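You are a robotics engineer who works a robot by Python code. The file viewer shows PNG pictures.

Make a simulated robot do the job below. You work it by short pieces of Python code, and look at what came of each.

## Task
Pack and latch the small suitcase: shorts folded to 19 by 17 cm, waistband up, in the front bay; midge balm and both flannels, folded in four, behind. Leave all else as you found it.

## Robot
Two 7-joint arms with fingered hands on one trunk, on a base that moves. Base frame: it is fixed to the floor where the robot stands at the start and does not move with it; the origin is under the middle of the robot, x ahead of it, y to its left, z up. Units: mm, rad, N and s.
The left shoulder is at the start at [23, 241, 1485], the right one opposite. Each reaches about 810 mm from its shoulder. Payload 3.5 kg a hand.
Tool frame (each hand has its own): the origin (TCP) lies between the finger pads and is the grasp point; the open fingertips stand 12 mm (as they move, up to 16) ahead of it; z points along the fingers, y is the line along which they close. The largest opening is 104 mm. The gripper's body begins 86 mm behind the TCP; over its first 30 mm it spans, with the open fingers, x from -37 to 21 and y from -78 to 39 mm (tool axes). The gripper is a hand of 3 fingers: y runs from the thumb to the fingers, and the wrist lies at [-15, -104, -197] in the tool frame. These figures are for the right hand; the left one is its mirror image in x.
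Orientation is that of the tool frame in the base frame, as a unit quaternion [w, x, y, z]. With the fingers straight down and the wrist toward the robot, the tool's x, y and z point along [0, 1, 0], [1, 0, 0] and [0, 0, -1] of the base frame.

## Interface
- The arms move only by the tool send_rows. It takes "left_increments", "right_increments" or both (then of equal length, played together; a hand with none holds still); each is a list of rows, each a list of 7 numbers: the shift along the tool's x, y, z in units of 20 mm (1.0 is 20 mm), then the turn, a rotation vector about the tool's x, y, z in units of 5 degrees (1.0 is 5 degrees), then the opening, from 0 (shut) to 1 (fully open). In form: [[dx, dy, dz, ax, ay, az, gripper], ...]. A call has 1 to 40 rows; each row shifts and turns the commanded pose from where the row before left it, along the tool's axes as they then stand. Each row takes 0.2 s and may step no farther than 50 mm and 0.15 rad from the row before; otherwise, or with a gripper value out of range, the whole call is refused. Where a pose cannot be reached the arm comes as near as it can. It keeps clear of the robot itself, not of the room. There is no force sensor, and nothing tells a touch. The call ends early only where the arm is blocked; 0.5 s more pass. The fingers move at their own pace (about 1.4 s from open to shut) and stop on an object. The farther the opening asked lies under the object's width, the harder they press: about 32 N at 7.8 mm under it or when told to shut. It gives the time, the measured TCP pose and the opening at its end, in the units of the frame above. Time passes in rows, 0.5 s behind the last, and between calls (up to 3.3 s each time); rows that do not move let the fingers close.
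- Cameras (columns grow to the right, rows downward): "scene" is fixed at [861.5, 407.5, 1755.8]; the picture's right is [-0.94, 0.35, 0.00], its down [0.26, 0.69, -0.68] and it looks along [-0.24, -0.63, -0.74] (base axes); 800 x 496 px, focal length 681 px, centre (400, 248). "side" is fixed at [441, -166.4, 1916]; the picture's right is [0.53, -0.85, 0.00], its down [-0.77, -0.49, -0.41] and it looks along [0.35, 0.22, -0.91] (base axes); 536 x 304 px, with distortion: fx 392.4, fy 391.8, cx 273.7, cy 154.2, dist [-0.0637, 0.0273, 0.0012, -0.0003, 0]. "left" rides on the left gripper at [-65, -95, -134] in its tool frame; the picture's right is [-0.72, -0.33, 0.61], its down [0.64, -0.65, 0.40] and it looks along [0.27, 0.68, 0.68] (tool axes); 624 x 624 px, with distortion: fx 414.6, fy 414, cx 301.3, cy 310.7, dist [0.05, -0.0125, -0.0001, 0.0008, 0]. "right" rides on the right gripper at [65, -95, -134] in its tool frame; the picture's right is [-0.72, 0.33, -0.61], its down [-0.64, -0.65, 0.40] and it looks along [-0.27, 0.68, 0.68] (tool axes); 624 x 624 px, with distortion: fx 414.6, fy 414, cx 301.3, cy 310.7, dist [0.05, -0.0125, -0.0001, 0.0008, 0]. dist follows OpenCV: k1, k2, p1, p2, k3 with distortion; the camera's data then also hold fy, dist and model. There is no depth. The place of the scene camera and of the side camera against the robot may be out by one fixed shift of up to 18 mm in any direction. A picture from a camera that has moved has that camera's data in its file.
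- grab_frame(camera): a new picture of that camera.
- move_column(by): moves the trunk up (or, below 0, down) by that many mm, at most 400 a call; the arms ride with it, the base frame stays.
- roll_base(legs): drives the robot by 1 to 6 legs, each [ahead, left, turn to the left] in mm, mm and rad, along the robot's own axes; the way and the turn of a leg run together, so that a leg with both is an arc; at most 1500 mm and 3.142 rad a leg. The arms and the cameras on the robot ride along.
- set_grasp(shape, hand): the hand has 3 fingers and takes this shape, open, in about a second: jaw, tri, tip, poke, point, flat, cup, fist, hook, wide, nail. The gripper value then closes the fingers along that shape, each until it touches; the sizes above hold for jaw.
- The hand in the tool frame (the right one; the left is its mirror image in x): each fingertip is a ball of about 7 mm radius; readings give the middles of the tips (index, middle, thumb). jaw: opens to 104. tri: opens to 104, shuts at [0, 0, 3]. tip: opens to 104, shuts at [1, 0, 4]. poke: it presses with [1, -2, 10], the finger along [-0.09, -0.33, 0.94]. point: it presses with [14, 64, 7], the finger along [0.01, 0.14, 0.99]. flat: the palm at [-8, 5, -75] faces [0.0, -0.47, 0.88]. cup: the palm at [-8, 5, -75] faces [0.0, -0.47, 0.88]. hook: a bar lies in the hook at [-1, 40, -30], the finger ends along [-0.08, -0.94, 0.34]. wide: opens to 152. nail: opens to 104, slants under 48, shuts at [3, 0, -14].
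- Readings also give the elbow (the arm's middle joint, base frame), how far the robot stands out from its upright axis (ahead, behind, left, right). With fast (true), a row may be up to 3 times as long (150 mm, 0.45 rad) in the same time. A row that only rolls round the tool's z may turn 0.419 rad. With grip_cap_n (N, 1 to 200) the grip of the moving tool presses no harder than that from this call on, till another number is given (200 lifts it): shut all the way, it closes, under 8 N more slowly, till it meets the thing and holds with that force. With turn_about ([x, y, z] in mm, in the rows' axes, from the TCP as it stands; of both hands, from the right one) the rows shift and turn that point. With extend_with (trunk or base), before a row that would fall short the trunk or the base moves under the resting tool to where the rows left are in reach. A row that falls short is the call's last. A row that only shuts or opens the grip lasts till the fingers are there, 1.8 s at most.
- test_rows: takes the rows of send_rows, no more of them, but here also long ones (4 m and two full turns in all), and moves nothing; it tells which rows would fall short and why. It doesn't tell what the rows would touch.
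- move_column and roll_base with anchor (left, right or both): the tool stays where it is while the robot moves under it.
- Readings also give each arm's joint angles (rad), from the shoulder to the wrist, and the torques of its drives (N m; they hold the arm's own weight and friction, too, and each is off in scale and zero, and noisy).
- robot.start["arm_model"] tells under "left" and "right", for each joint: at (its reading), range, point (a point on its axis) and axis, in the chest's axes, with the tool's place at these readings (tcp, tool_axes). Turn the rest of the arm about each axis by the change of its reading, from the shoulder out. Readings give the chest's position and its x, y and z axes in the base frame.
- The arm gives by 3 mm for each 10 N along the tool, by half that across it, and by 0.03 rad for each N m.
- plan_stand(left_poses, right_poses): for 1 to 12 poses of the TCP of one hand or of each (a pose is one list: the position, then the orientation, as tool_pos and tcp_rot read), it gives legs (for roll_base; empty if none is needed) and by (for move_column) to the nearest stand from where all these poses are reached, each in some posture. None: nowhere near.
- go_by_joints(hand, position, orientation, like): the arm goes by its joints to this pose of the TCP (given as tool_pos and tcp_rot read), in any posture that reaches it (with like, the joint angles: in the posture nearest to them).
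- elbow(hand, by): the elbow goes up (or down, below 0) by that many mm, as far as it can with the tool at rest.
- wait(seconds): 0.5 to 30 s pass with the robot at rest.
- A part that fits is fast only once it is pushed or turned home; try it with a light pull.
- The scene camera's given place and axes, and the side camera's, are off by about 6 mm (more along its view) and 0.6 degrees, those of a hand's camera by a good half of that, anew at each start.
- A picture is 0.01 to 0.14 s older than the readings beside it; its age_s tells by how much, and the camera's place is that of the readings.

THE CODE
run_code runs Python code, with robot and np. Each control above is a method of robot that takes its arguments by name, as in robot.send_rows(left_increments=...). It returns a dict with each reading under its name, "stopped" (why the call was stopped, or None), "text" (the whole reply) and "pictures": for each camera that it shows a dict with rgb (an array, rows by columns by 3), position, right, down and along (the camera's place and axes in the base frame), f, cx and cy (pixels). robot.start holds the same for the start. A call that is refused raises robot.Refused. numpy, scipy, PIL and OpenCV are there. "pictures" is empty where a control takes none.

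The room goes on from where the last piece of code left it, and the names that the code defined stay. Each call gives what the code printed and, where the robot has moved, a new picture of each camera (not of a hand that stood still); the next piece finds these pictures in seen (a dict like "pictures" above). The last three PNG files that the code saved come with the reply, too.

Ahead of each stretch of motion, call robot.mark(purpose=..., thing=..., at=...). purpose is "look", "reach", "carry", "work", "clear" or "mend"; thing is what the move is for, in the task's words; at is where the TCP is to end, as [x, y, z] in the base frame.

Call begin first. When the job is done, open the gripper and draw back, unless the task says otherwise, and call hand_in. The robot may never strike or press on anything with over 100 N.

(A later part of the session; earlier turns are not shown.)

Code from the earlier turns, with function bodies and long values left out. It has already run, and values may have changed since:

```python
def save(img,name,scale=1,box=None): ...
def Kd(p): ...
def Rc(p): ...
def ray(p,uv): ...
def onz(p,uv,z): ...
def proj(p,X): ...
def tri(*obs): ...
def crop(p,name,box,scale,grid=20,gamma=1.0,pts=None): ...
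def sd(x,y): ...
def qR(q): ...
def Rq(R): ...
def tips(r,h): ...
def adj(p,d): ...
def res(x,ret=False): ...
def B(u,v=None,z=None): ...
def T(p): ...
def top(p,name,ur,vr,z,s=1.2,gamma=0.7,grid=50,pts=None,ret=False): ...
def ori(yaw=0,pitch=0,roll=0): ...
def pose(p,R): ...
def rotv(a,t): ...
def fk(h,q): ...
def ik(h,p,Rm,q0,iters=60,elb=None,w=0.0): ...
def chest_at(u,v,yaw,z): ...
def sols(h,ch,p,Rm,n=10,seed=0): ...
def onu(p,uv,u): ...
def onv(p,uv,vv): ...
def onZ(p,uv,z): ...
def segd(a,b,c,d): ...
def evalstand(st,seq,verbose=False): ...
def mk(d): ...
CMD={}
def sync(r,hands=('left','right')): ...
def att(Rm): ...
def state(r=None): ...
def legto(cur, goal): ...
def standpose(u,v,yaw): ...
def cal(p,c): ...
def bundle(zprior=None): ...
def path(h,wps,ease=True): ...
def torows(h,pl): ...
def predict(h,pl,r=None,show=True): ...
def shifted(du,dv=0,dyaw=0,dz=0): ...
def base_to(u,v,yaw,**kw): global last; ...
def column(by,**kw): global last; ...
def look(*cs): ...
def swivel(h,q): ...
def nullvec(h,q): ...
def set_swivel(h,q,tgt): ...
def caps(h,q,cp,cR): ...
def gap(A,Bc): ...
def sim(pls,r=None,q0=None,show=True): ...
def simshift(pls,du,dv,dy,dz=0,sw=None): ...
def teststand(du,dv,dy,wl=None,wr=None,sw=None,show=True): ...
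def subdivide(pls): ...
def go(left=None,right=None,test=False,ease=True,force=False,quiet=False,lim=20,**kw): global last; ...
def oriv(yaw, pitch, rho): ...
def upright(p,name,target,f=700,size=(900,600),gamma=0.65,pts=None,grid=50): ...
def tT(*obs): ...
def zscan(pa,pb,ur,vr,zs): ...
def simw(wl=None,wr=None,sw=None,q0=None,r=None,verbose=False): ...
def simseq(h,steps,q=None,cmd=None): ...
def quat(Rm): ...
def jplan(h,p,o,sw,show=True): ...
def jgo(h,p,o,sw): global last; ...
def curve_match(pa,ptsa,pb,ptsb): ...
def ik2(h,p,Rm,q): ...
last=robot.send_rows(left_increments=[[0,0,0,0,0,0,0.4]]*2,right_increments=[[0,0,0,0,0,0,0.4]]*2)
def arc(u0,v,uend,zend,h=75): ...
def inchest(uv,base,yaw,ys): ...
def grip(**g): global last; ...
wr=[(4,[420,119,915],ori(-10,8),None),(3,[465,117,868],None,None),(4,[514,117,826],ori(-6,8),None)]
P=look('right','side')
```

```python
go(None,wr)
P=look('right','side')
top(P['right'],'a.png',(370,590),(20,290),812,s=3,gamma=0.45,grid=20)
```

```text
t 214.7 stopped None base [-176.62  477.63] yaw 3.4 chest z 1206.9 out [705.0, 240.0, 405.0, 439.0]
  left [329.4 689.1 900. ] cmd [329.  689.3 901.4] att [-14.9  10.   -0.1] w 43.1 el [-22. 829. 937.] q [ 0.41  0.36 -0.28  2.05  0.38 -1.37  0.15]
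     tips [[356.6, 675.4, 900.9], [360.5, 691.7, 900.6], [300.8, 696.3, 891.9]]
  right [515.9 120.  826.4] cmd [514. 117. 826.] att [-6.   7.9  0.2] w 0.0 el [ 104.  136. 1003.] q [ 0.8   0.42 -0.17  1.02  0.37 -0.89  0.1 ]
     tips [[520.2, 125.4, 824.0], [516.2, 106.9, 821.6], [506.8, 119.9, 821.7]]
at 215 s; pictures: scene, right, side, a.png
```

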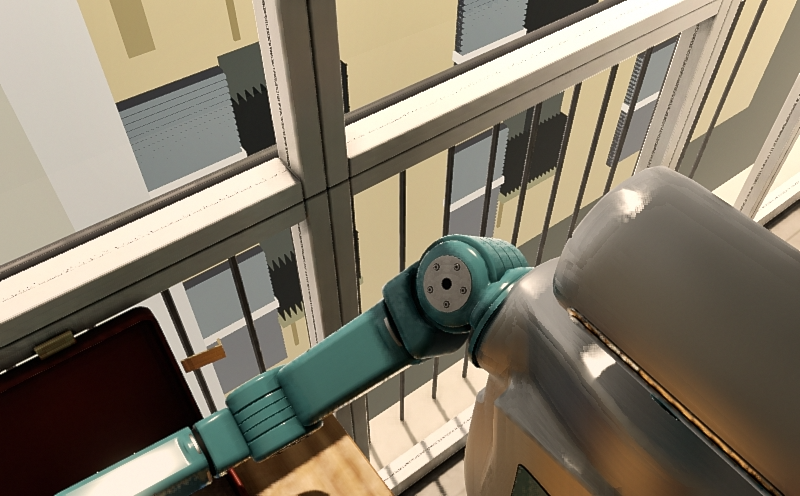

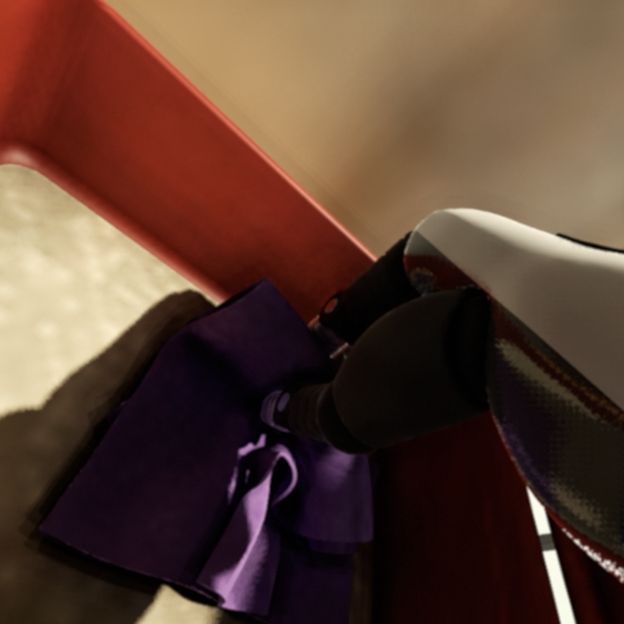

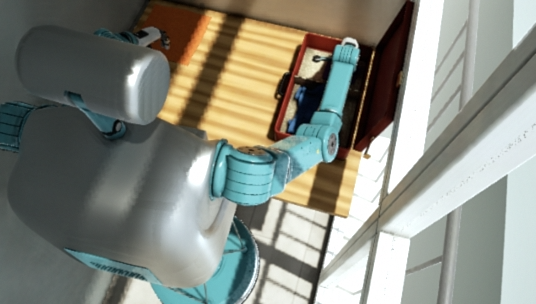

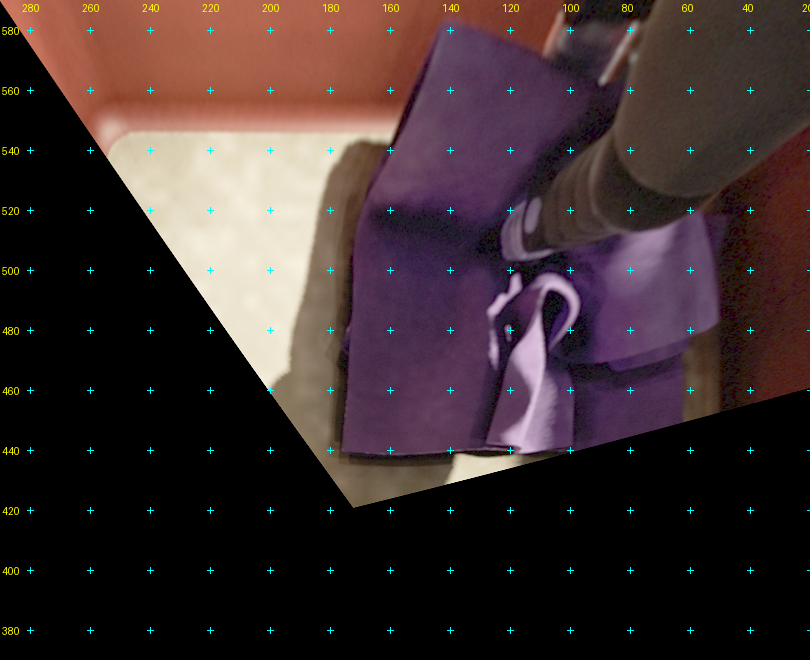

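```python
robot.mark(purpose='clear',thing='purple flannel',at=B([455,135,925]).tolist())
go(None,[(4,[510,117,828],ori(-6,12),0.27),(1,None,None,None),(4,[508,117,885],None,None),(3,[460,130,915],ori(-8,5),None)])
P=look('right','side')
top(P['right'],'a.png',(370,590),(20,290),815,s=3,gamma=0.4,grid=20)
UR=upright(P['right'],'b.png',[480,115,820],f=1100,size=(900,700),gamma=0.4)
```

```text
t 217.6 stopped None base [-176.52  477.6 ] yaw 3.4 chest z 1206.9 out [670.0, 240.0, 405.0, 450.0]
  left [329.5 689.2 899.9] cmd [329.  689.3 901.4] att [-14.9  10.   -0.1] w 43.1 el [-22. 829. 937.] q [ 0.41  0.36 -0.28  2.05  0.38 -1.37  0.15]
     tips [[356.7, 675.5, 900.8], [360.7, 691.8, 900.5], [301.0, 696.4, 891.8]]
  right [460.1 132.3 914.2] cmd [460. 130. 915.] att [-7.7  5.2  0.1] w 28.1 el [ 80. 110. 996.] q [ 0.7   0.51 -0.12  1.52  0.37 -1.33  0.26]
     tips [[482.1, 135.4, 911.4], [480.2, 119.3, 911.0], [438.8, 135.9, 908.9]]
at 218 s; pictures: scene, right, side, a.png, b.png
```

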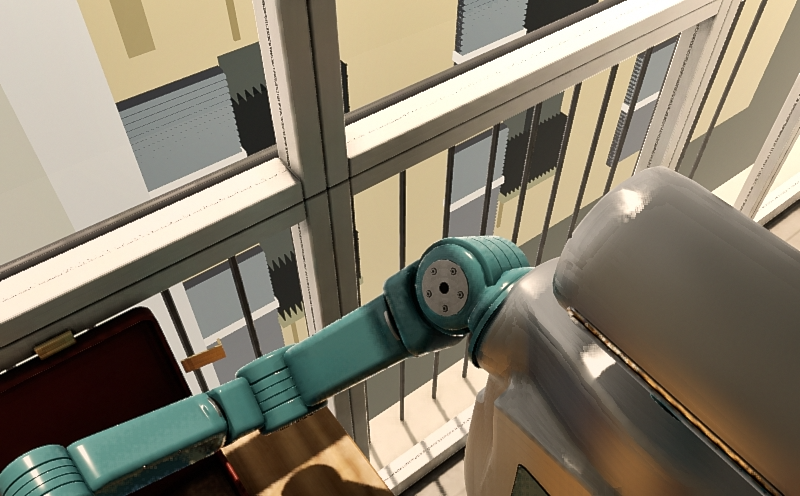

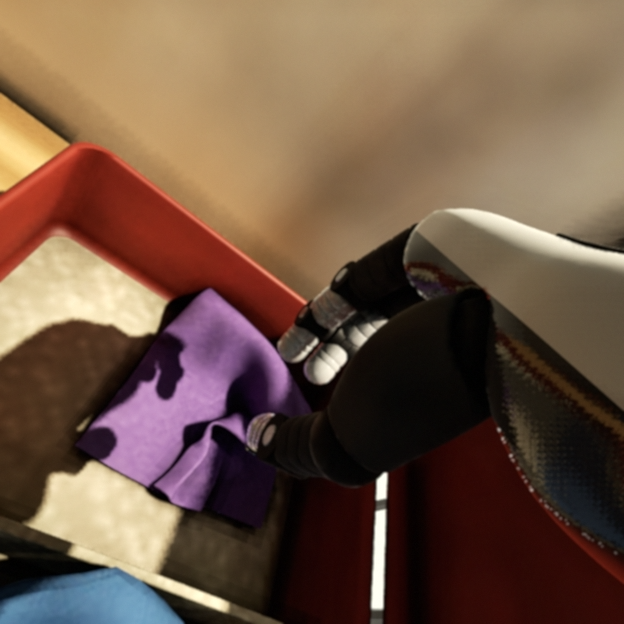

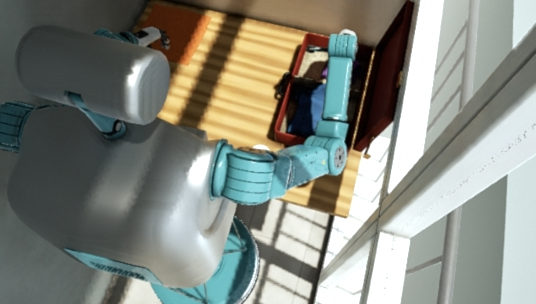

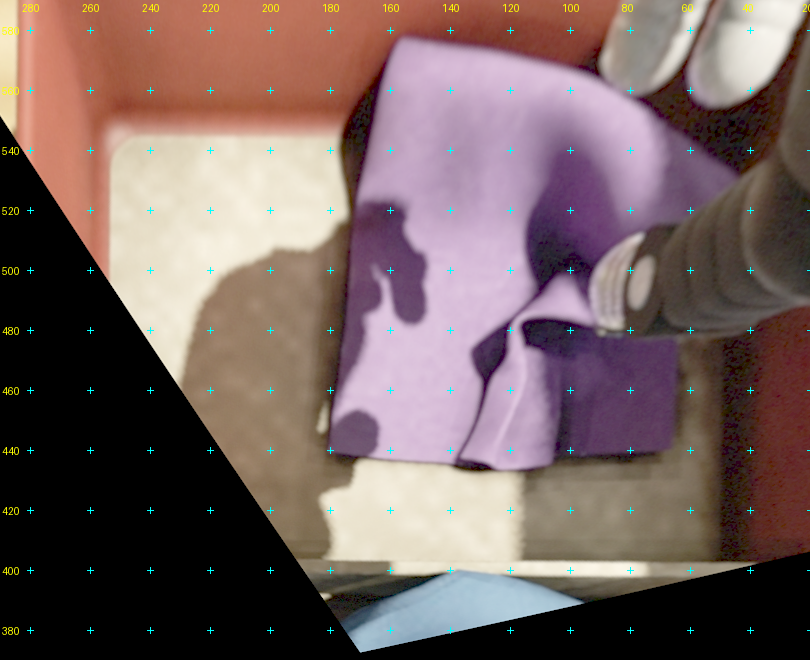

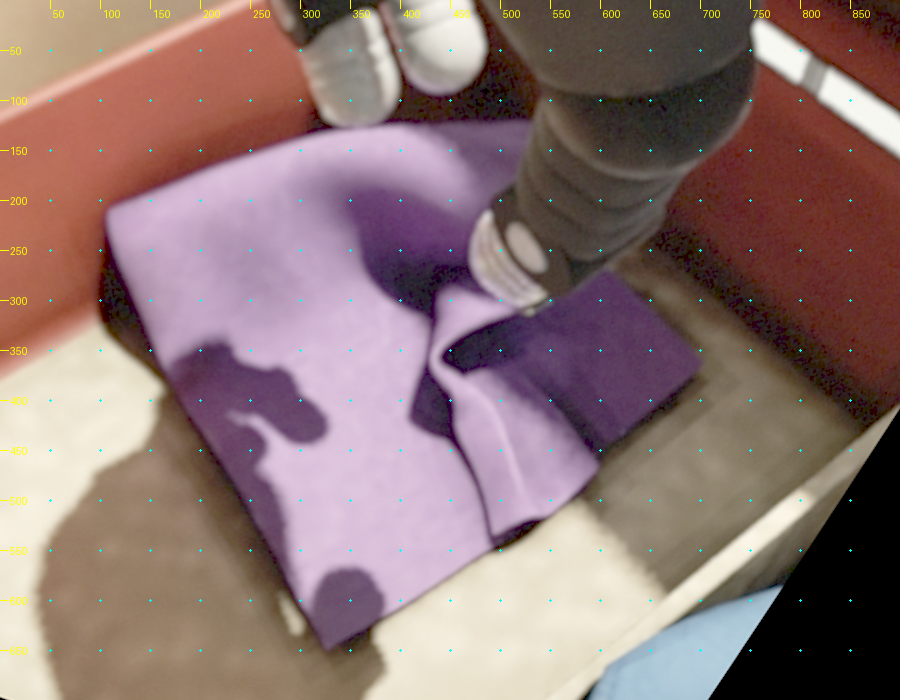

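```python
robot.mark(purpose='mend',thing='purple flannel',at=B([472,70,824]).tolist())
wr=[(3,[470,150,870],ori(-6,2,-8),0.27),(3,[470,150,824.5],None,None),(6,[470,70,824.5],None,None),(4,[465,85,880],None,None),(3,[470,95,915],ori(-10,5,-4),None)]
simw(None,wr,verbose=3)
go(None,wr)
P=look('right','side')
top(P['right'],'a.png',(370,590),(20,290),815,s=3,gamma=0.4,grid=20)
UR=upright(P['right'],'b.png',[480,115,820],f=1100,size=(900,700),gamma=0.4)
```

```text
right 2 [470. 150. 870.] el [ 93. 132. 996.] wr [ 361.  174. 1064.] [ 0.74  0.44 -0.25  1.39  0.22 -1.29  0.26] 0.0 29
right 5 [470. 150. 824.] el [ 85. 139. 986.] wr [ 361.  174. 1018.] [ 0.7   0.42 -0.27  1.29  0.19 -1.16  0.27] 0.1 29
right 8 [470. 110. 824.] el [ 82. 121. 993.] wr [ 361.  134. 1018.] [ 0.7   0.48 -0.23  1.24  0.27 -1.11  0.2 ] 0.0 30
right 11 [470.  70. 824.] el [  81.  105. 1002.] wr [ 361.   94. 1018.] [ 0.72  0.54 -0.2   1.17  0.35 -1.05  0.12] 0.0 32
right 14 [466.  81. 864.] el [  81.  100. 1006.] wr [ 356.  105. 1058.] [ 0.73  0.56 -0.19  1.31  0.35 -1.19  0.15] 0.0 32
right 17 [469.  93. 909.] el [  86.   99. 1010.] wr [ 351.  114. 1098.] [ 0.75  0.56 -0.16  1.42  0.34 -1.29  0.23] 0.0 30
 sim {'wall': 604.0, 'win': 61.0, 'back': 115.0, 'gap': 377.0, 'mg': 0.68, 'low': 883.0}
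    right end el [  87.  100. 1011.] wr [ 350.  115. 1103.] [ 0.75  0.55 -0.15  1.43  0.34 -1.3   0.25] swivel 29.0
t 221.7 stopped None base [-176.52  477.6 ] yaw 3.4 chest z 1206.9 out [678.0, 240.0, 405.0, 461.0]
  left [329.5 689.2 899.9] cmd [329.  689.3 901.4] att [-14.9  10.   -0.1] w 43.1 el [-22. 829. 937.] q [ 0.41  0.36 -0.28  2.05  0.38 -1.37  0.15]
     tips [[356.7, 675.5, 900.8], [360.7, 691.8, 900.5], [301.0, 696.4, 891.8]]
  right [470.7  95.5 912.4] cmd [470.  95. 915.] att [-9.8  5.  -3.7] w 28.1 el [  87.  102. 1010.] q [ 0.75  0.54 -0.14  1.42  0.34 -1.3   0.24]
     tips [[492.8, 97.6, 909.2], [490.2, 81.5, 909.8], [449.5, 99.7, 907.2]]
at 222 s; pictures: scene, right, side, a.png, b.png
```

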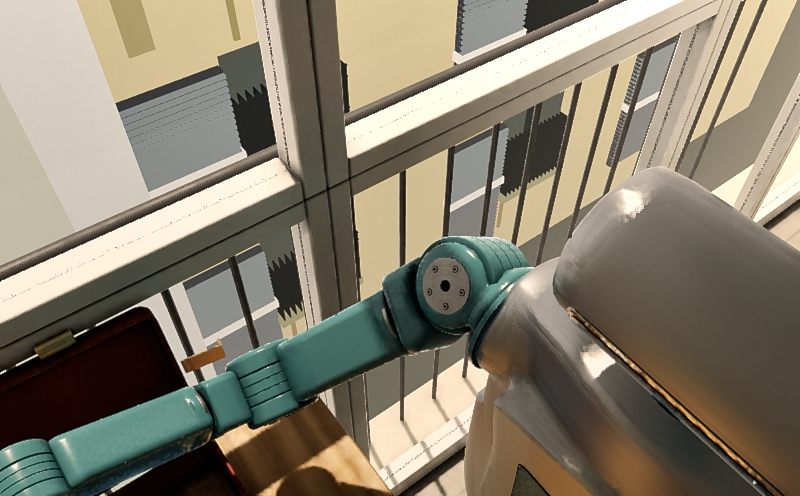

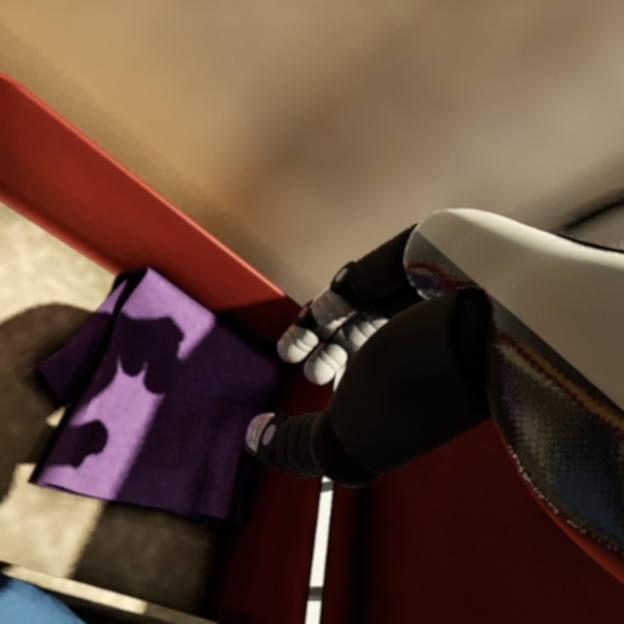

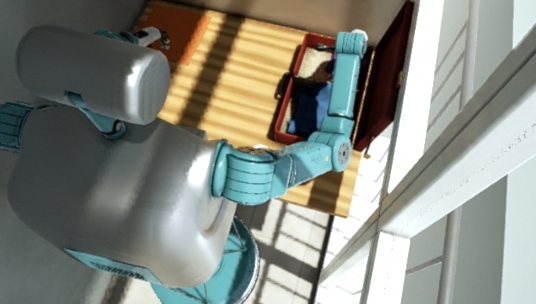

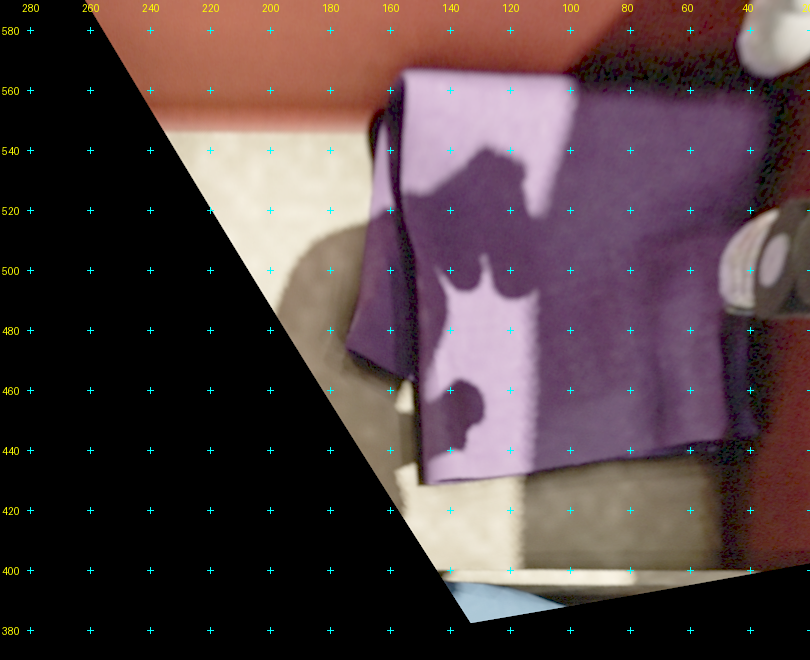

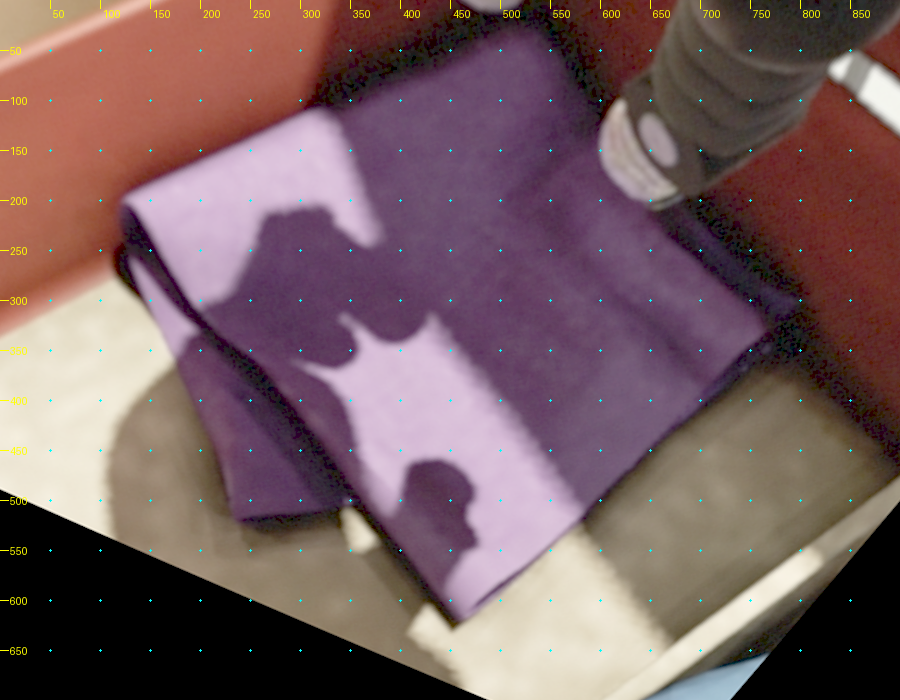

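```python
for yaw in (-10,-25):
    wr=[(8,[249,150,905],ori(yaw,9),1.0),(4,[249,150,829],None,None),(3,[282,150,829],None,None),(4,[272,150,915],None,None)]
    simw(None,wr,verbose=4)
    simw(None,wr,sw={'right':12},verbose=4)
```

```text
right 3 [359. 123. 913.] el [ -6.  75. 970.] wr [ 235.  139. 1098.] [ 0.34  0.62  0.01  1.99  0.35 -1.46  0.41] 0.0 34
right 7 [249. 150. 905.] el [-119.   72.  956.] wr [ 114.  158. 1084.] [-0.12  0.58  0.19  2.43  0.31 -1.43  0.51] 0.0 37
right 11 [249. 150. 829.] el [-151.   94.  947.] wr [ 114.  158. 1008.] [-0.22  0.5   0.12  2.26  0.17 -1.16  0.49] 0.0 36
right 15 [280. 150. 842.] el [-115.   92.  943.] wr [ 146.  158. 1021.] [-0.09  0.52  0.09  2.2   0.2  -1.22  0.48] 0.0 34
 sim {'wall': 604.0, 'win': 31.0, 'back': 125.0, 'gap': 359.0, 'mg': 0.09, 'low': 886.0}
    right end el [-90.  73. 954.] wr [ 137.  158. 1094.] [-0.    0.59  0.16  2.37  0.32 -1.48  0.5 ] swivel 35.0
right 3 [359. 123. 913.] el [  4. 138. 939.] wr [ 235.  138. 1098.] [ 0.37  0.36  0.18  1.99  0.21 -1.53  0.15] 0.0 16
right 7 [249. 150. 905.] el [-110.  152.  916.] wr [ 114.  158. 1084.] [-0.03  0.28  0.31  2.43  0.24 -1.52  0.19] 0.0 17
right 11 [249. 150. 829.] el [-151.  162.  918.] wr [ 114.  158. 1008.] [-0.17  0.24  0.25  2.26  0.18 -1.21  0.19] 0.0 19
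right 15 [280. 150. 842.] el [-113.  158.  914.] wr [ 146.  158. 1021.] [-0.04  0.26  0.22  2.2   0.17 -1.27  0.19] 0.0 17
 sim {'wall': 604.0, 'win': 86.0, 'back': 125.0, 'gap': 359.0, 'mg': 0.09, 'low': 866.0}
    right end el [-81. 141. 920.] wr [ 137.  158. 1094.] [ 0.06  0.33  0.26  2.37  0.24 -1.56  0.22] swivel 18.0
right 3 [359. 123. 913.] el [ -2.  82. 967.] wr [ 236.  150. 1097.] [ 0.36  0.59 -0.02  2.    0.26 -1.5   0.48] 0.0 32
right 7 [249. 150. 905.] el [-99.  94. 941.] wr [ 121.  193. 1084.] [-0.02  0.52  0.05  2.44  0.03 -1.62  0.72] 0.0 32
right 11 [249. 150. 829.] el [-136.  108.  937.] wr [ 121.  193. 1008.] [-0.15  0.46 -0.    2.27 -0.09 -1.34  0.77] 0.0 32
right 15 [280. 150. 842.] el [-99. 109. 933.] wr [ 153.  193. 1021.] [-0.02  0.47 -0.02  2.21 -0.06 -1.39  0.74] 0.0 31
 sim {'wall': 603.0, 'win': 43.0, 'back': 125.0, 'gap': 331.0, 'mg': 0.07, 'low': 886.0}
    right end el [-70.  97. 941.] wr [ 144.  193. 1094.] [ 0.09  0.51  0.03  2.38  0.05 -1.66  0.69] swivel 31.0
right 3 [359. 123. 913.] el [  7. 145. 937.] wr [ 236.  150. 1097.] [ 0.38  0.34  0.16  2.    0.12 -1.55  0.22] 0.0 15
right 7 [249. 150. 905.] el [-98. 168. 911.] wr [ 121.  193. 1083.] [ 0.01  0.24  0.17  2.44 -0.06 -1.62  0.42] 0.1 14
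right 11 [249. 150. 829.] el [-142.  167.  915.] wr [ 121.  193. 1008.] [-0.14  0.24  0.12  2.27 -0.12 -1.31  0.53] 0.0 18
right 15 [280. 150. 842.] el [-104.  165.  912.] wr [ 153.  193. 1021.] [-0.01  0.25  0.1   2.21 -0.11 -1.37  0.51] 0.0 17
 sim {'wall': 603.0, 'win': 86.0, 'back': 125.0, 'gap': 331.0, 'mg': 0.07, 'low': 855.0}
    right end el [-69. 154. 916.] wr [ 144.  193. 1094.] [ 0.1   0.29  0.13  2.38 -0.04 -1.66  0.46] swivel 17.0
at 222 s; pictures: none, as the robot has not moved
```

```python
robot.mark(purpose='reach',thing='shorts',at=B([246,140,829]).tolist())
go(None,[(9,[247,140,900],ori(-20,9),1.0)])
P=look('right','side')
top(P['right'],'a.png',(150,430),(20,300),822,s=2.8,gamma=0.45,grid=20,pts=T(tips(last,'right')))
simw(None,[(4,[246,140,829],None,None),(3,[280,140,829],None,None),(4,[272,150,915],None,None)],verbose=3);
```

```text
t 224.0 stopped None base [-176.52  477.6 ] yaw 3.4 chest z 1206.8 out [579.0, 240.0, 405.0, 469.0]
  left [329.5 689.2 899.9] cmd [329.  689.3 901.4] att [-14.9  10.   -0.1] w 43.1 el [-22. 829. 937.] q [ 0.41  0.36 -0.28  2.05  0.38 -1.37  0.15]
     tips [[356.7, 675.5, 900.8], [360.7, 691.8, 900.5], [301.0, 696.4, 891.8]]
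  right [248.9 140.4 898.2] cmd [247. 140. 900.] att [-19.7   9.3  -0.1] w 94.7 el [-116.   84.  949.] q [-0.09  0.54  0.14  2.42  0.14 -1.51  0.63]
     tips [[305.4, 127.1, 904.8], [300.3, 111.0, 902.9], [193.7, 159.7, 887.5]]
right 2 [246. 140. 840.] el [-144.  100.  942.] wr [ 115.  172. 1019.] [-0.19  0.48  0.09  2.3   0.04 -1.29  0.65] 0.0 34
right 5 [271. 140. 829.] el [-122.  104.  937.] wr [ 140.  172. 1008.] [-0.11  0.47  0.05  2.2   0.03 -1.26  0.64] 0.0 33
right 8 [276. 145. 872.] el [-99.  98. 939.] wr [ 145.  177. 1051.] [-0.02  0.5   0.06  2.29  0.08 -1.43  0.63] 0.0 32
 sim {'wall': 604.0, 'win': 50.0, 'back': 307.0, 'gap': 339.0, 'mg': 0.11, 'low': 886.0}
    right end el [-77.  92. 943.] wr [ 141.  182. 1094.] [ 0.06  0.53  0.08  2.38  0.13 -1.6   0.62] swivel 31.0
at 224 s; pictures: scene, right, side, a.png
```

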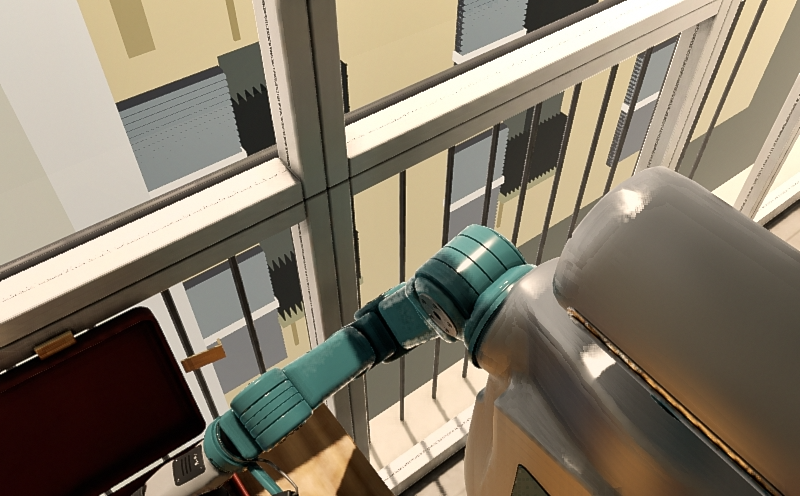

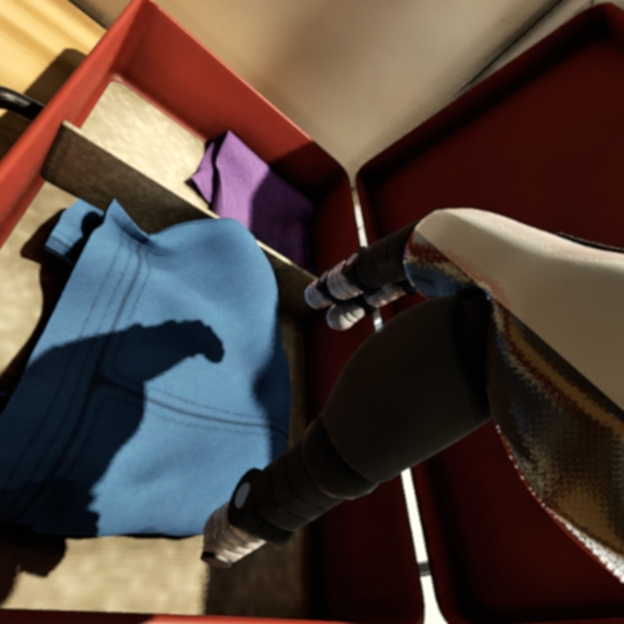

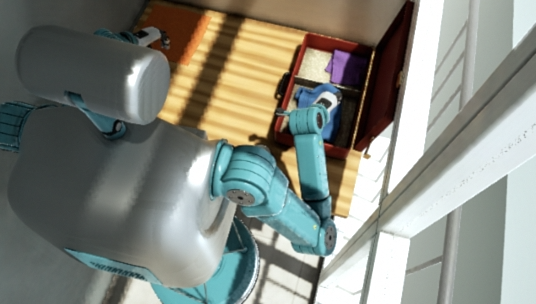

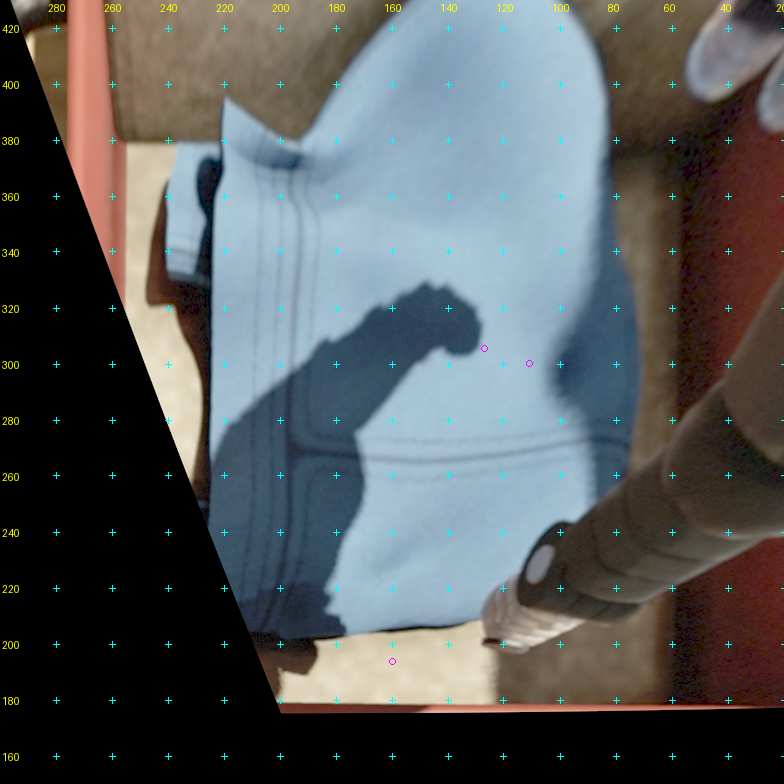

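```python
robot.mark(purpose='work',thing='shorts',at=B([277,140,829]).tolist())
go(None,[(4,[245,140,830],None,None),(4,[277,140,830],None,None)])
P=look('right'); top(P['right'],'c.png',(150,430),(20,300),822,s=2.8,gamma=0.45,grid=20)
robot.mark(purpose='clear',thing='shorts',at=B([280,190,935]).tolist())
go(None,[(1,[272,140,834],None,None),(4,[268,145,905],None,None),(3,[280,190,935],ori(-12,0),None)])
P=look('right','side')
top(P['right'],'a.png',(150,430),(20,300),822,s=2.8,gamma=0.45,grid=20); top(P['side'],'b.png',(150,430),(20,300),835,s=2.8,gamma=0.6,grid=20)
```

```text
t 226.2 stopped None base [-176.62  477.63] yaw 3.4 chest z 1206.9 out [579.0, 240.0, 405.0, 444.0]
  left [329.4 689.2 900. ] cmd [329.  689.3 901.4] att [-14.9  10.   -0.1] w 43.1 el [-22. 829. 937.] q [ 0.41  0.36 -0.28  2.05  0.38 -1.37  0.15]
     tips [[356.6, 675.5, 900.9], [360.6, 691.8, 900.6], [300.9, 696.4, 891.9]]
  right [277.7 138.9 827.9] cmd [277. 140. 830.] att [-19.7   9.1  -0.2] w 101.6 el [-116.  109.  936.] q [-0.08  0.47  0.05  2.17  0.03 -1.26  0.63]
     tips [[334.2, 125.5, 834.3], [329.4, 108.3, 833.1], [221.7, 158.6, 816.7]]
t 228.2 stopped None base [-176.62  477.63] yaw 3.4 chest z 1206.9 out [579.0, 240.0, 405.0, 465.0]
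  left [329.6 689.1 900. ] cmd [329.  689.3 901.4] att [-14.9  10.   -0.1] w 43.1 el [-22. 829. 937.] q [ 0.41  0.36 -0.28  2.05  0.38 -1.37  0.15]
     tips [[356.8, 675.3, 900.9], [360.7, 691.7, 900.6], [301.0, 696.2, 891.9]]
  right [280.3 190.7 934.5] cmd [280. 190. 935.] att [-11.7  -0.1   0.1] w 101.6 el [-13.  92. 953.] q [ 0.3   0.54 -0.02  2.32  0.33 -1.83  0.56]
     tips [[338.4, 185.3, 931.6], [335.9, 167.7, 930.2], [221.1, 202.7, 932.9]]
at 228 s; pictures: scene, right, side, c.png, a.png, b.png
```

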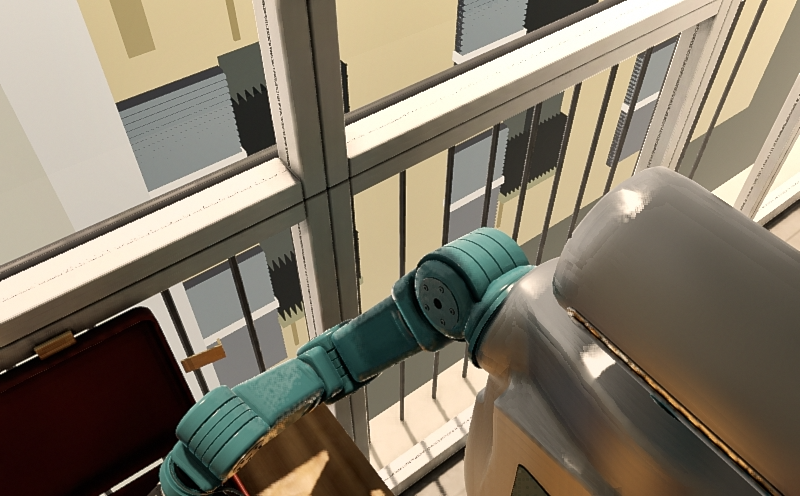

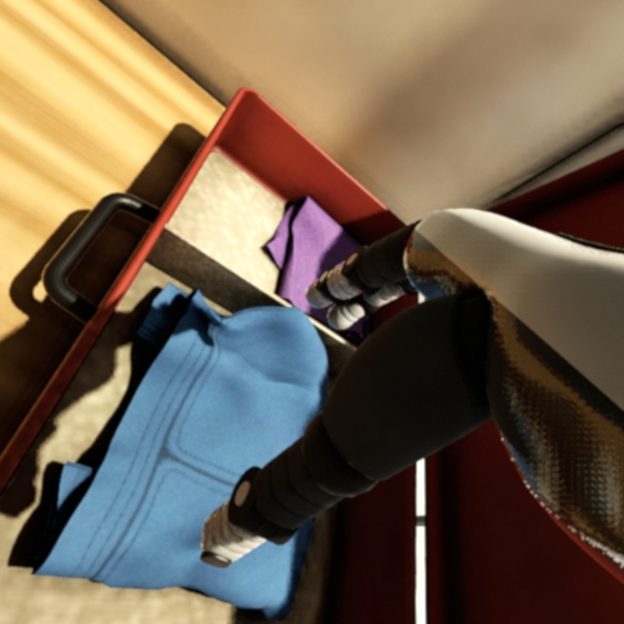

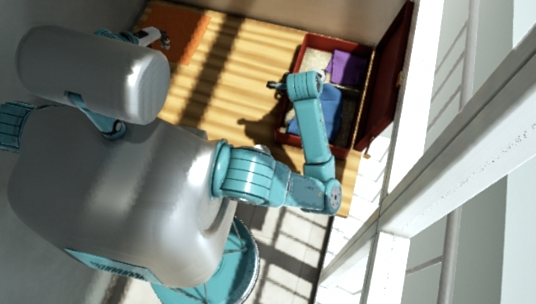

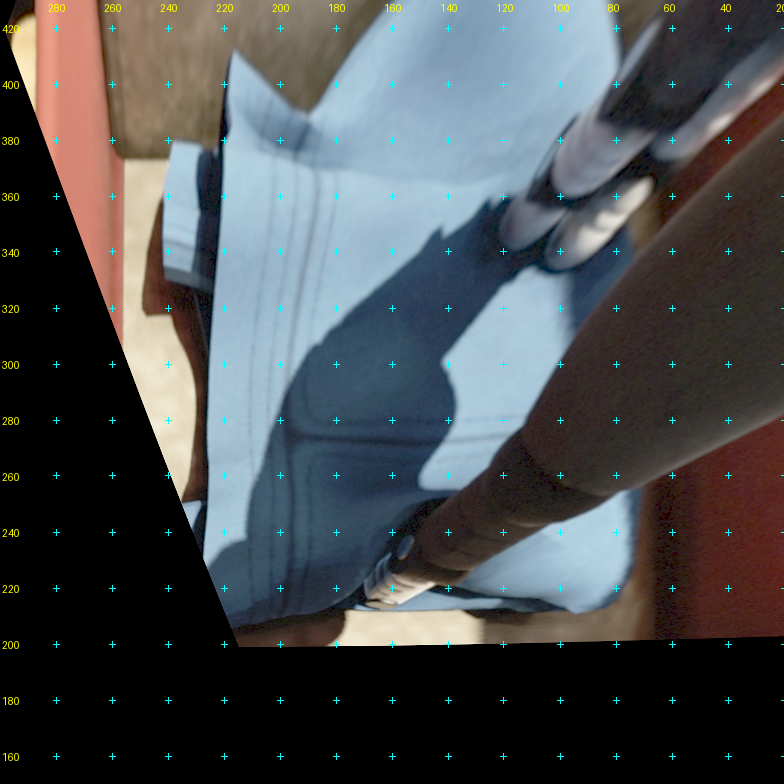

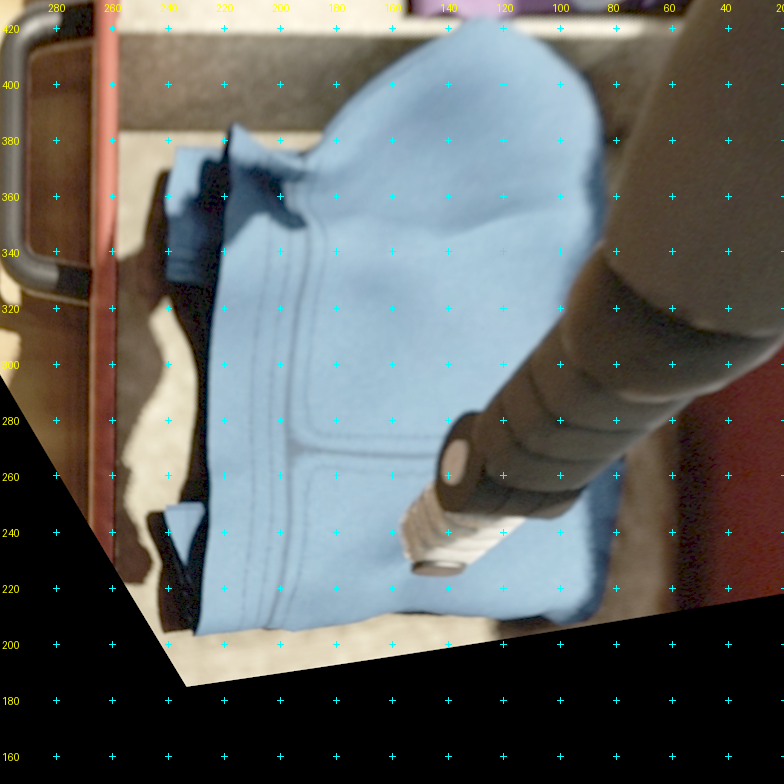

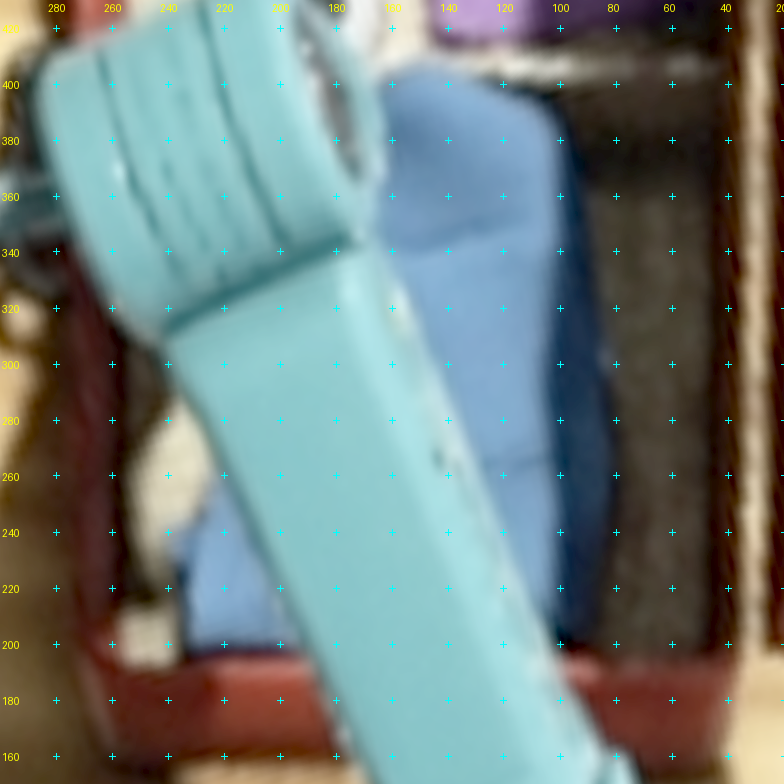

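```python
UR=upright(P['right'],'a.png',[370,150,850],f=1800,size=(900,600),gamma=0.45)
crop(P['side'],'b.png',(300,70,355,125),14,grid=5,gamma=0.6)
print(T(P['right']['position']))
```

```text
[ 198.64  274.53 1072.46]
at 228 s; pictures: a.png, b.png
```

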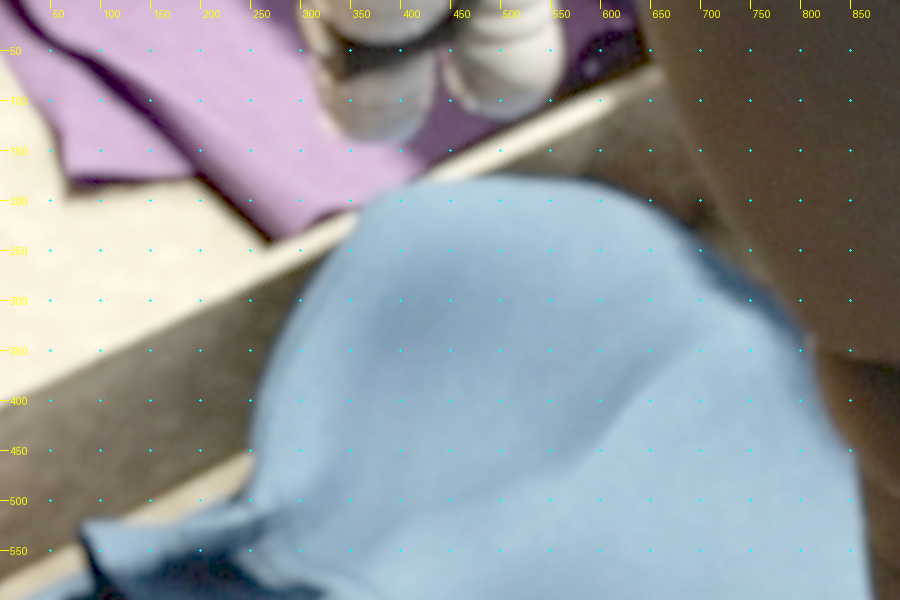

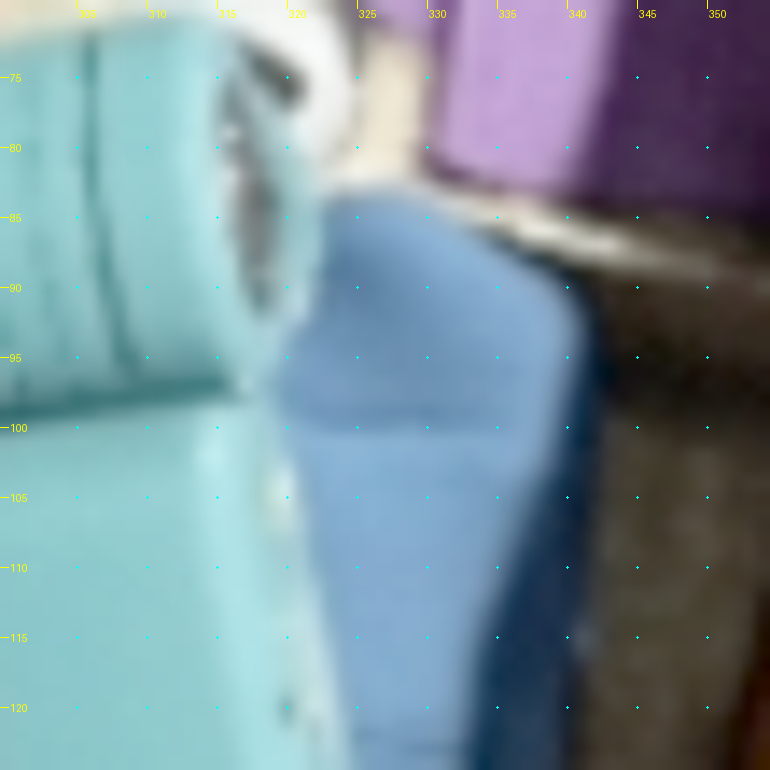

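```python
for a in [(385,192),(375,198),(400,185)]: print(tT((UR,a),(P['side'],(327.5,83.0))))
print([onZ(UR,(385,192),z).round(1) for z in (858,862,866)],[onZ(P['side'],(327.5,83.0),z).round(1) for z in (858,862,866)])
# orange: corners (369,632),(373,861)
print('LEFT')
for sw in (None,8):
    q=simseq('left',([('sw',sw)] if sw is not None else [])+[[(6,[392,800,850],ori(10,0),0.5),(3,[392,800,812],None,None)],[(8,[260,650,830],ori(0,0),None)],[(6,[370,650,830],ori(0,0),None)]])
print('RIGHT')
q=simseq('right',[[(10,[390,655,870],ori(25,0),0.5),(3,[390,655,812],None,None)],[(8,[260,500,830],ori(18,0),None)]])
```

```text
(array([389. , 150.3, 861.3]), array([0.3, 0.3]))
(array([391.8, 150.4, 857.7]), array([0.1, 0.1]))
(array([385.2, 150. , 866.1]), array([0.8, 0.8]))
[array([391.6, 148.4, 858. ]), array([388. , 150.7, 862. ]), array([384.4, 153.1, 866. ])] [array([391.7, 150.5, 858. ]), array([388.9, 150.3, 862. ]), array([386.1, 150.2, 866. ])]
LEFT
 [392. 800. 812.] el [ 13. 820. 952.] wr [ 286.  797. 1009.] [ 0.55  0.31 -0.2   1.52  0.2  -1.25  0.3 ] sw 22 0 {'wall': 2.0, 'win': 658.0, 'back': 193.0, 'mg': 0.48, 'low': 871.0}
 [260. 650. 830.] el [-69. 787. 913.] wr [ 155.  665. 1027.] [ 0.24  0.24 -0.45  2.11 -0.01 -1.52  0.46] sw 20 0 {'wall': 20.0, 'win': 576.0, 'back': 199.0, 'mg': 0.4, 'low': 854.0}
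 [370. 650. 830.] el [ 21. 771. 942.] wr [ 265.  665. 1027.] [ 0.55  0.17 -0.45  1.67  0.08 -1.39  0.41] sw 22 0 {'wall': 50.0, 'win': 576.0, 'back': 215.0, 'mg': 0.43, 'low': 859.0}
('sw', 8) [329. 689. 901.] el [-28. 763. 920.] wr [ 202.  739. 1078.] [ 0.36  0.12 -0.1   2.05  0.28 -1.46 -0.1 ] sw 9 0 None
 [392. 800. 812.] el [ 15. 786. 942.] wr [ 286.  797. 1009.] [ 0.53  0.18 -0.05  1.52  0.1  -1.27  0.15] sw 11 0 {'wall': 42.0, 'win': 658.0, 'back': 193.0, 'mg': 0.48, 'low': 862.0}
 [260. 650. 830.] el [-69. 787. 913.] wr [ 155.  665. 1027.] [ 0.24  0.24 -0.45  2.11 -0.01 -1.52  0.46] sw 20 0 {'wall': 45.0, 'win': 576.0, 'back': 199.0, 'mg': 0.4, 'low': 854.0}
 [370. 650. 830.] el [ 21. 771. 942.] wr [ 265.  665. 1027.] [ 0.55  0.17 -0.45  1.67  0.08 -1.39  0.41] sw 22 0 {'wall': 50.0, 'win': 576.0, 'back': 215.0, 'mg': 0.43, 'low': 859.0}
RIGHT
 [390. 655. 812.] el [ 135.  379. 1062.] wr [ 302.  597. 1009.] [ 1.12 -0.32 -1.21  0.67  0.41 -0.92  0.72] sw 55 0 {'wall': 199.0, 'win': 64.0, 'back': 196.0, 'mg': 0.08, 'low': 871.0}
 [260. 500. 830.] el [106. 183. 987.] wr [ 165.  453. 1027.] [ 0.84  0.33 -1.26  1.93  0.22 -1.48  1.07] sw 56 0 {'wall': 206.0, 'win': 146.0, 'back': 202.0, 'mg': 0.13, 'low': 872.0}
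at 228 s; pictures: none, as the robot has not moved
```

```python
ql,Rl=jplan('left',[387,832,868],(5,0,8),14)
keepL=list(CMD['left']); CMD['left']=[B([387,832,868]),Rl,0.38]
q=simseq('left',[[(3,[389,833,812],None,None)],[(9,[205,640,828],ori(-10,0),None)],[(8,[345,640,835],ori(-10,-32),None)]],q=ql)
CMD['left']=keepL
q=simseq('right',[[(6,[330,400,930],ori(10,0),0.38),(8,[381,654,862],ori(30,0),0.38),(3,[383,655,812],None,None)],[(9,[203,462,828],ori(18,0),None)],[(8,[343,462,835],ori(15,-32),None)]])
```

```text
q [ 0.59  0.26 -0.06  1.63  0.12 -1.44  0.03] 0.0
  tcp [331. 689. 902.] el [-24. 829. 938.] wr [ 202.  739. 1078.] cam [ 201.  656. 1017.]
  tcp [347. 716. 897.] el [-15. 826. 941.] wr [ 218.  750. 1076.] cam [ 222.  670. 1013.]
  tcp [360. 741. 892.] el [ -6. 823. 943.] wr [ 233.  762. 1075.] cam [ 241.  684. 1009.]
  tcp [371. 766. 887.] el [  2. 819. 946.] wr [ 247.  775. 1073.] cam [ 258.  699. 1005.]
  tcp [379. 790. 881.] el [ 10. 816. 949.] wr [ 260.  787. 1071.] cam [ 274.  713. 1001.]
  tcp [384. 812. 875.] el [ 19. 813. 952.] wr [ 273.  799. 1068.] cam [287. 728. 996.]
  tcp [387. 832. 868.] el [ 27. 809. 956.] wr [ 284.  810. 1065.] cam [300. 741. 992.]
 [389. 833. 812.] el [ 13. 803. 946.] wr [ 286.  811. 1009.] [ 0.53  0.24 -0.07  1.51  0.1  -1.26  0.04] sw 15 0 {'wall': 31.0, 'win': 696.0, 'back': 195.0, 'mg': 0.61, 'low': 871.0}
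 [205. 640. 828.] el [-123.  785.  908.] wr [ 105.  673. 1025.] [ 0.05  0.24 -0.4   2.28  0.04 -1.48  0.27] sw 16 0 {'wall': 37.0, 'win': 586.0, 'back': 202.0, 'mg': 0.23, 'low': 858.0}
 [345. 640. 835.] el [ 102.  738. 1004.] wr [ 363.  652. 1058.] [ 0.89  0.04 -0.45  1.18  0.33 -1.78  0.17] sw 21 0 {'wall': 50.0, 'win': 570.0, 'back': 202.0, 'mg': 0.21, 'low': 861.0}
 [383. 655. 812.] el [ 130.  371. 1047.] wr [ 300.  590. 1009.] [ 1.06 -0.3  -1.08  0.75  0.35 -0.94  0.57] sw 46 0 {'wall': 210.0, 'win': 62.0, 'back': 204.0, 'mg': 0.1, 'low': 871.0}
 [203. 462. 828.] el [ 45. 153. 953.] wr [ 108.  415. 1025.] [ 0.58  0.42 -1.14  2.17  0.07 -1.58  0.98] sw 47 0 {'wall': 216.0, 'win': 116.0, 'back': 210.0, 'mg': 0.14, 'low': 872.0}
 [343. 462. 835.] el [ 156.  263. 1038.] wr [ 362.  452. 1058.] [ 1.06  0.06 -0.91  1.1   0.68 -1.64  0.54] sw 46 0 {'wall': 346.0, 'win': 119.0, 'back': 204.0, 'mg': 0.35, 'low': 882.0}
at 228 s; pictures: none, as the robot has not moved
```

```python
robot.mark(purpose='reach',thing='orange flannel',at=B([389,833,812]).tolist())
jgo('left',[387,832,868],(5,0,8),14)
go([(10,None,None,0.4)],[(6,[330,400,930],ori(10,0),0.4),(8,[381,654,862],ori(30,0),0.4)])
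P=look('left','right')
top(P['left'],'a.png',(300,480),(600,900),804,s=2.8,gamma=0.5,grid=20,pts=T(tips(last,'left'))); top(P['right'],'b.png',(300,480),(600,900),804,s=2.8,gamma=0.5,grid=20,pts=T(tips(last,'right')))
```

```text
t 229.5 stopped None base [-176.62  477.63] yaw 3.4 chest z 1207.1 out [647.0, 240.0, 374.0, 465.0]
  left [386.6 830.9 868.4] cmd [386.6 830.9 868.4] att [ 5.1 -0.   8. ] w 43.1 el [ 29. 809. 957.] q [ 0.59  0.26 -0.07  1.63  0.12 -1.44  0.04]
     tips [[416.5, 827.9, 863.2], [414.6, 844.5, 865.4], [356.3, 828.2, 865.5]]
  right [280.6 190.7 934.6] cmd [280. 190. 935.] att [-11.7   0.1   0.2] w 101.6 el [-13.  95. 954.] q [ 0.3   0.54 -0.02  2.32  0.33 -1.82  0.56]
     tips [[338.7, 185.3, 931.9], [336.2, 167.6, 930.4], [221.4, 202.6, 932.8]]
t 232.8 stopped None base [-176.52  477.6 ] yaw 3.4 chest z 1207.3 out [647.0, 240.0, 374.0, 303.0]
  left [386.8 830.6 868.2] cmd [386.6 830.9 868.4] att [5.1 0.1 8.1] w 43.0 el [ 28. 810. 954.] q [ 0.59  0.26 -0.07  1.63  0.12 -1.44  0.04]
     tips [[414.5, 827.4, 863.2], [414.9, 844.2, 865.2], [358.1, 829.2, 865.6]]
  right [378.7 653.5 861.5] cmd [381. 654. 862.] att [30.2  0.   0.3] w 42.0 el [ 152.  345. 1070.] q [ 1.18 -0.2  -1.24  0.95  0.52 -1.07  0.69]
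     tips [[398.9, 671.6, 857.7], [408.5, 658.0, 857.2], [354.0, 639.9, 859.0]]
at 233 s; pictures: scene, right, left, side, a.png, b.png
```

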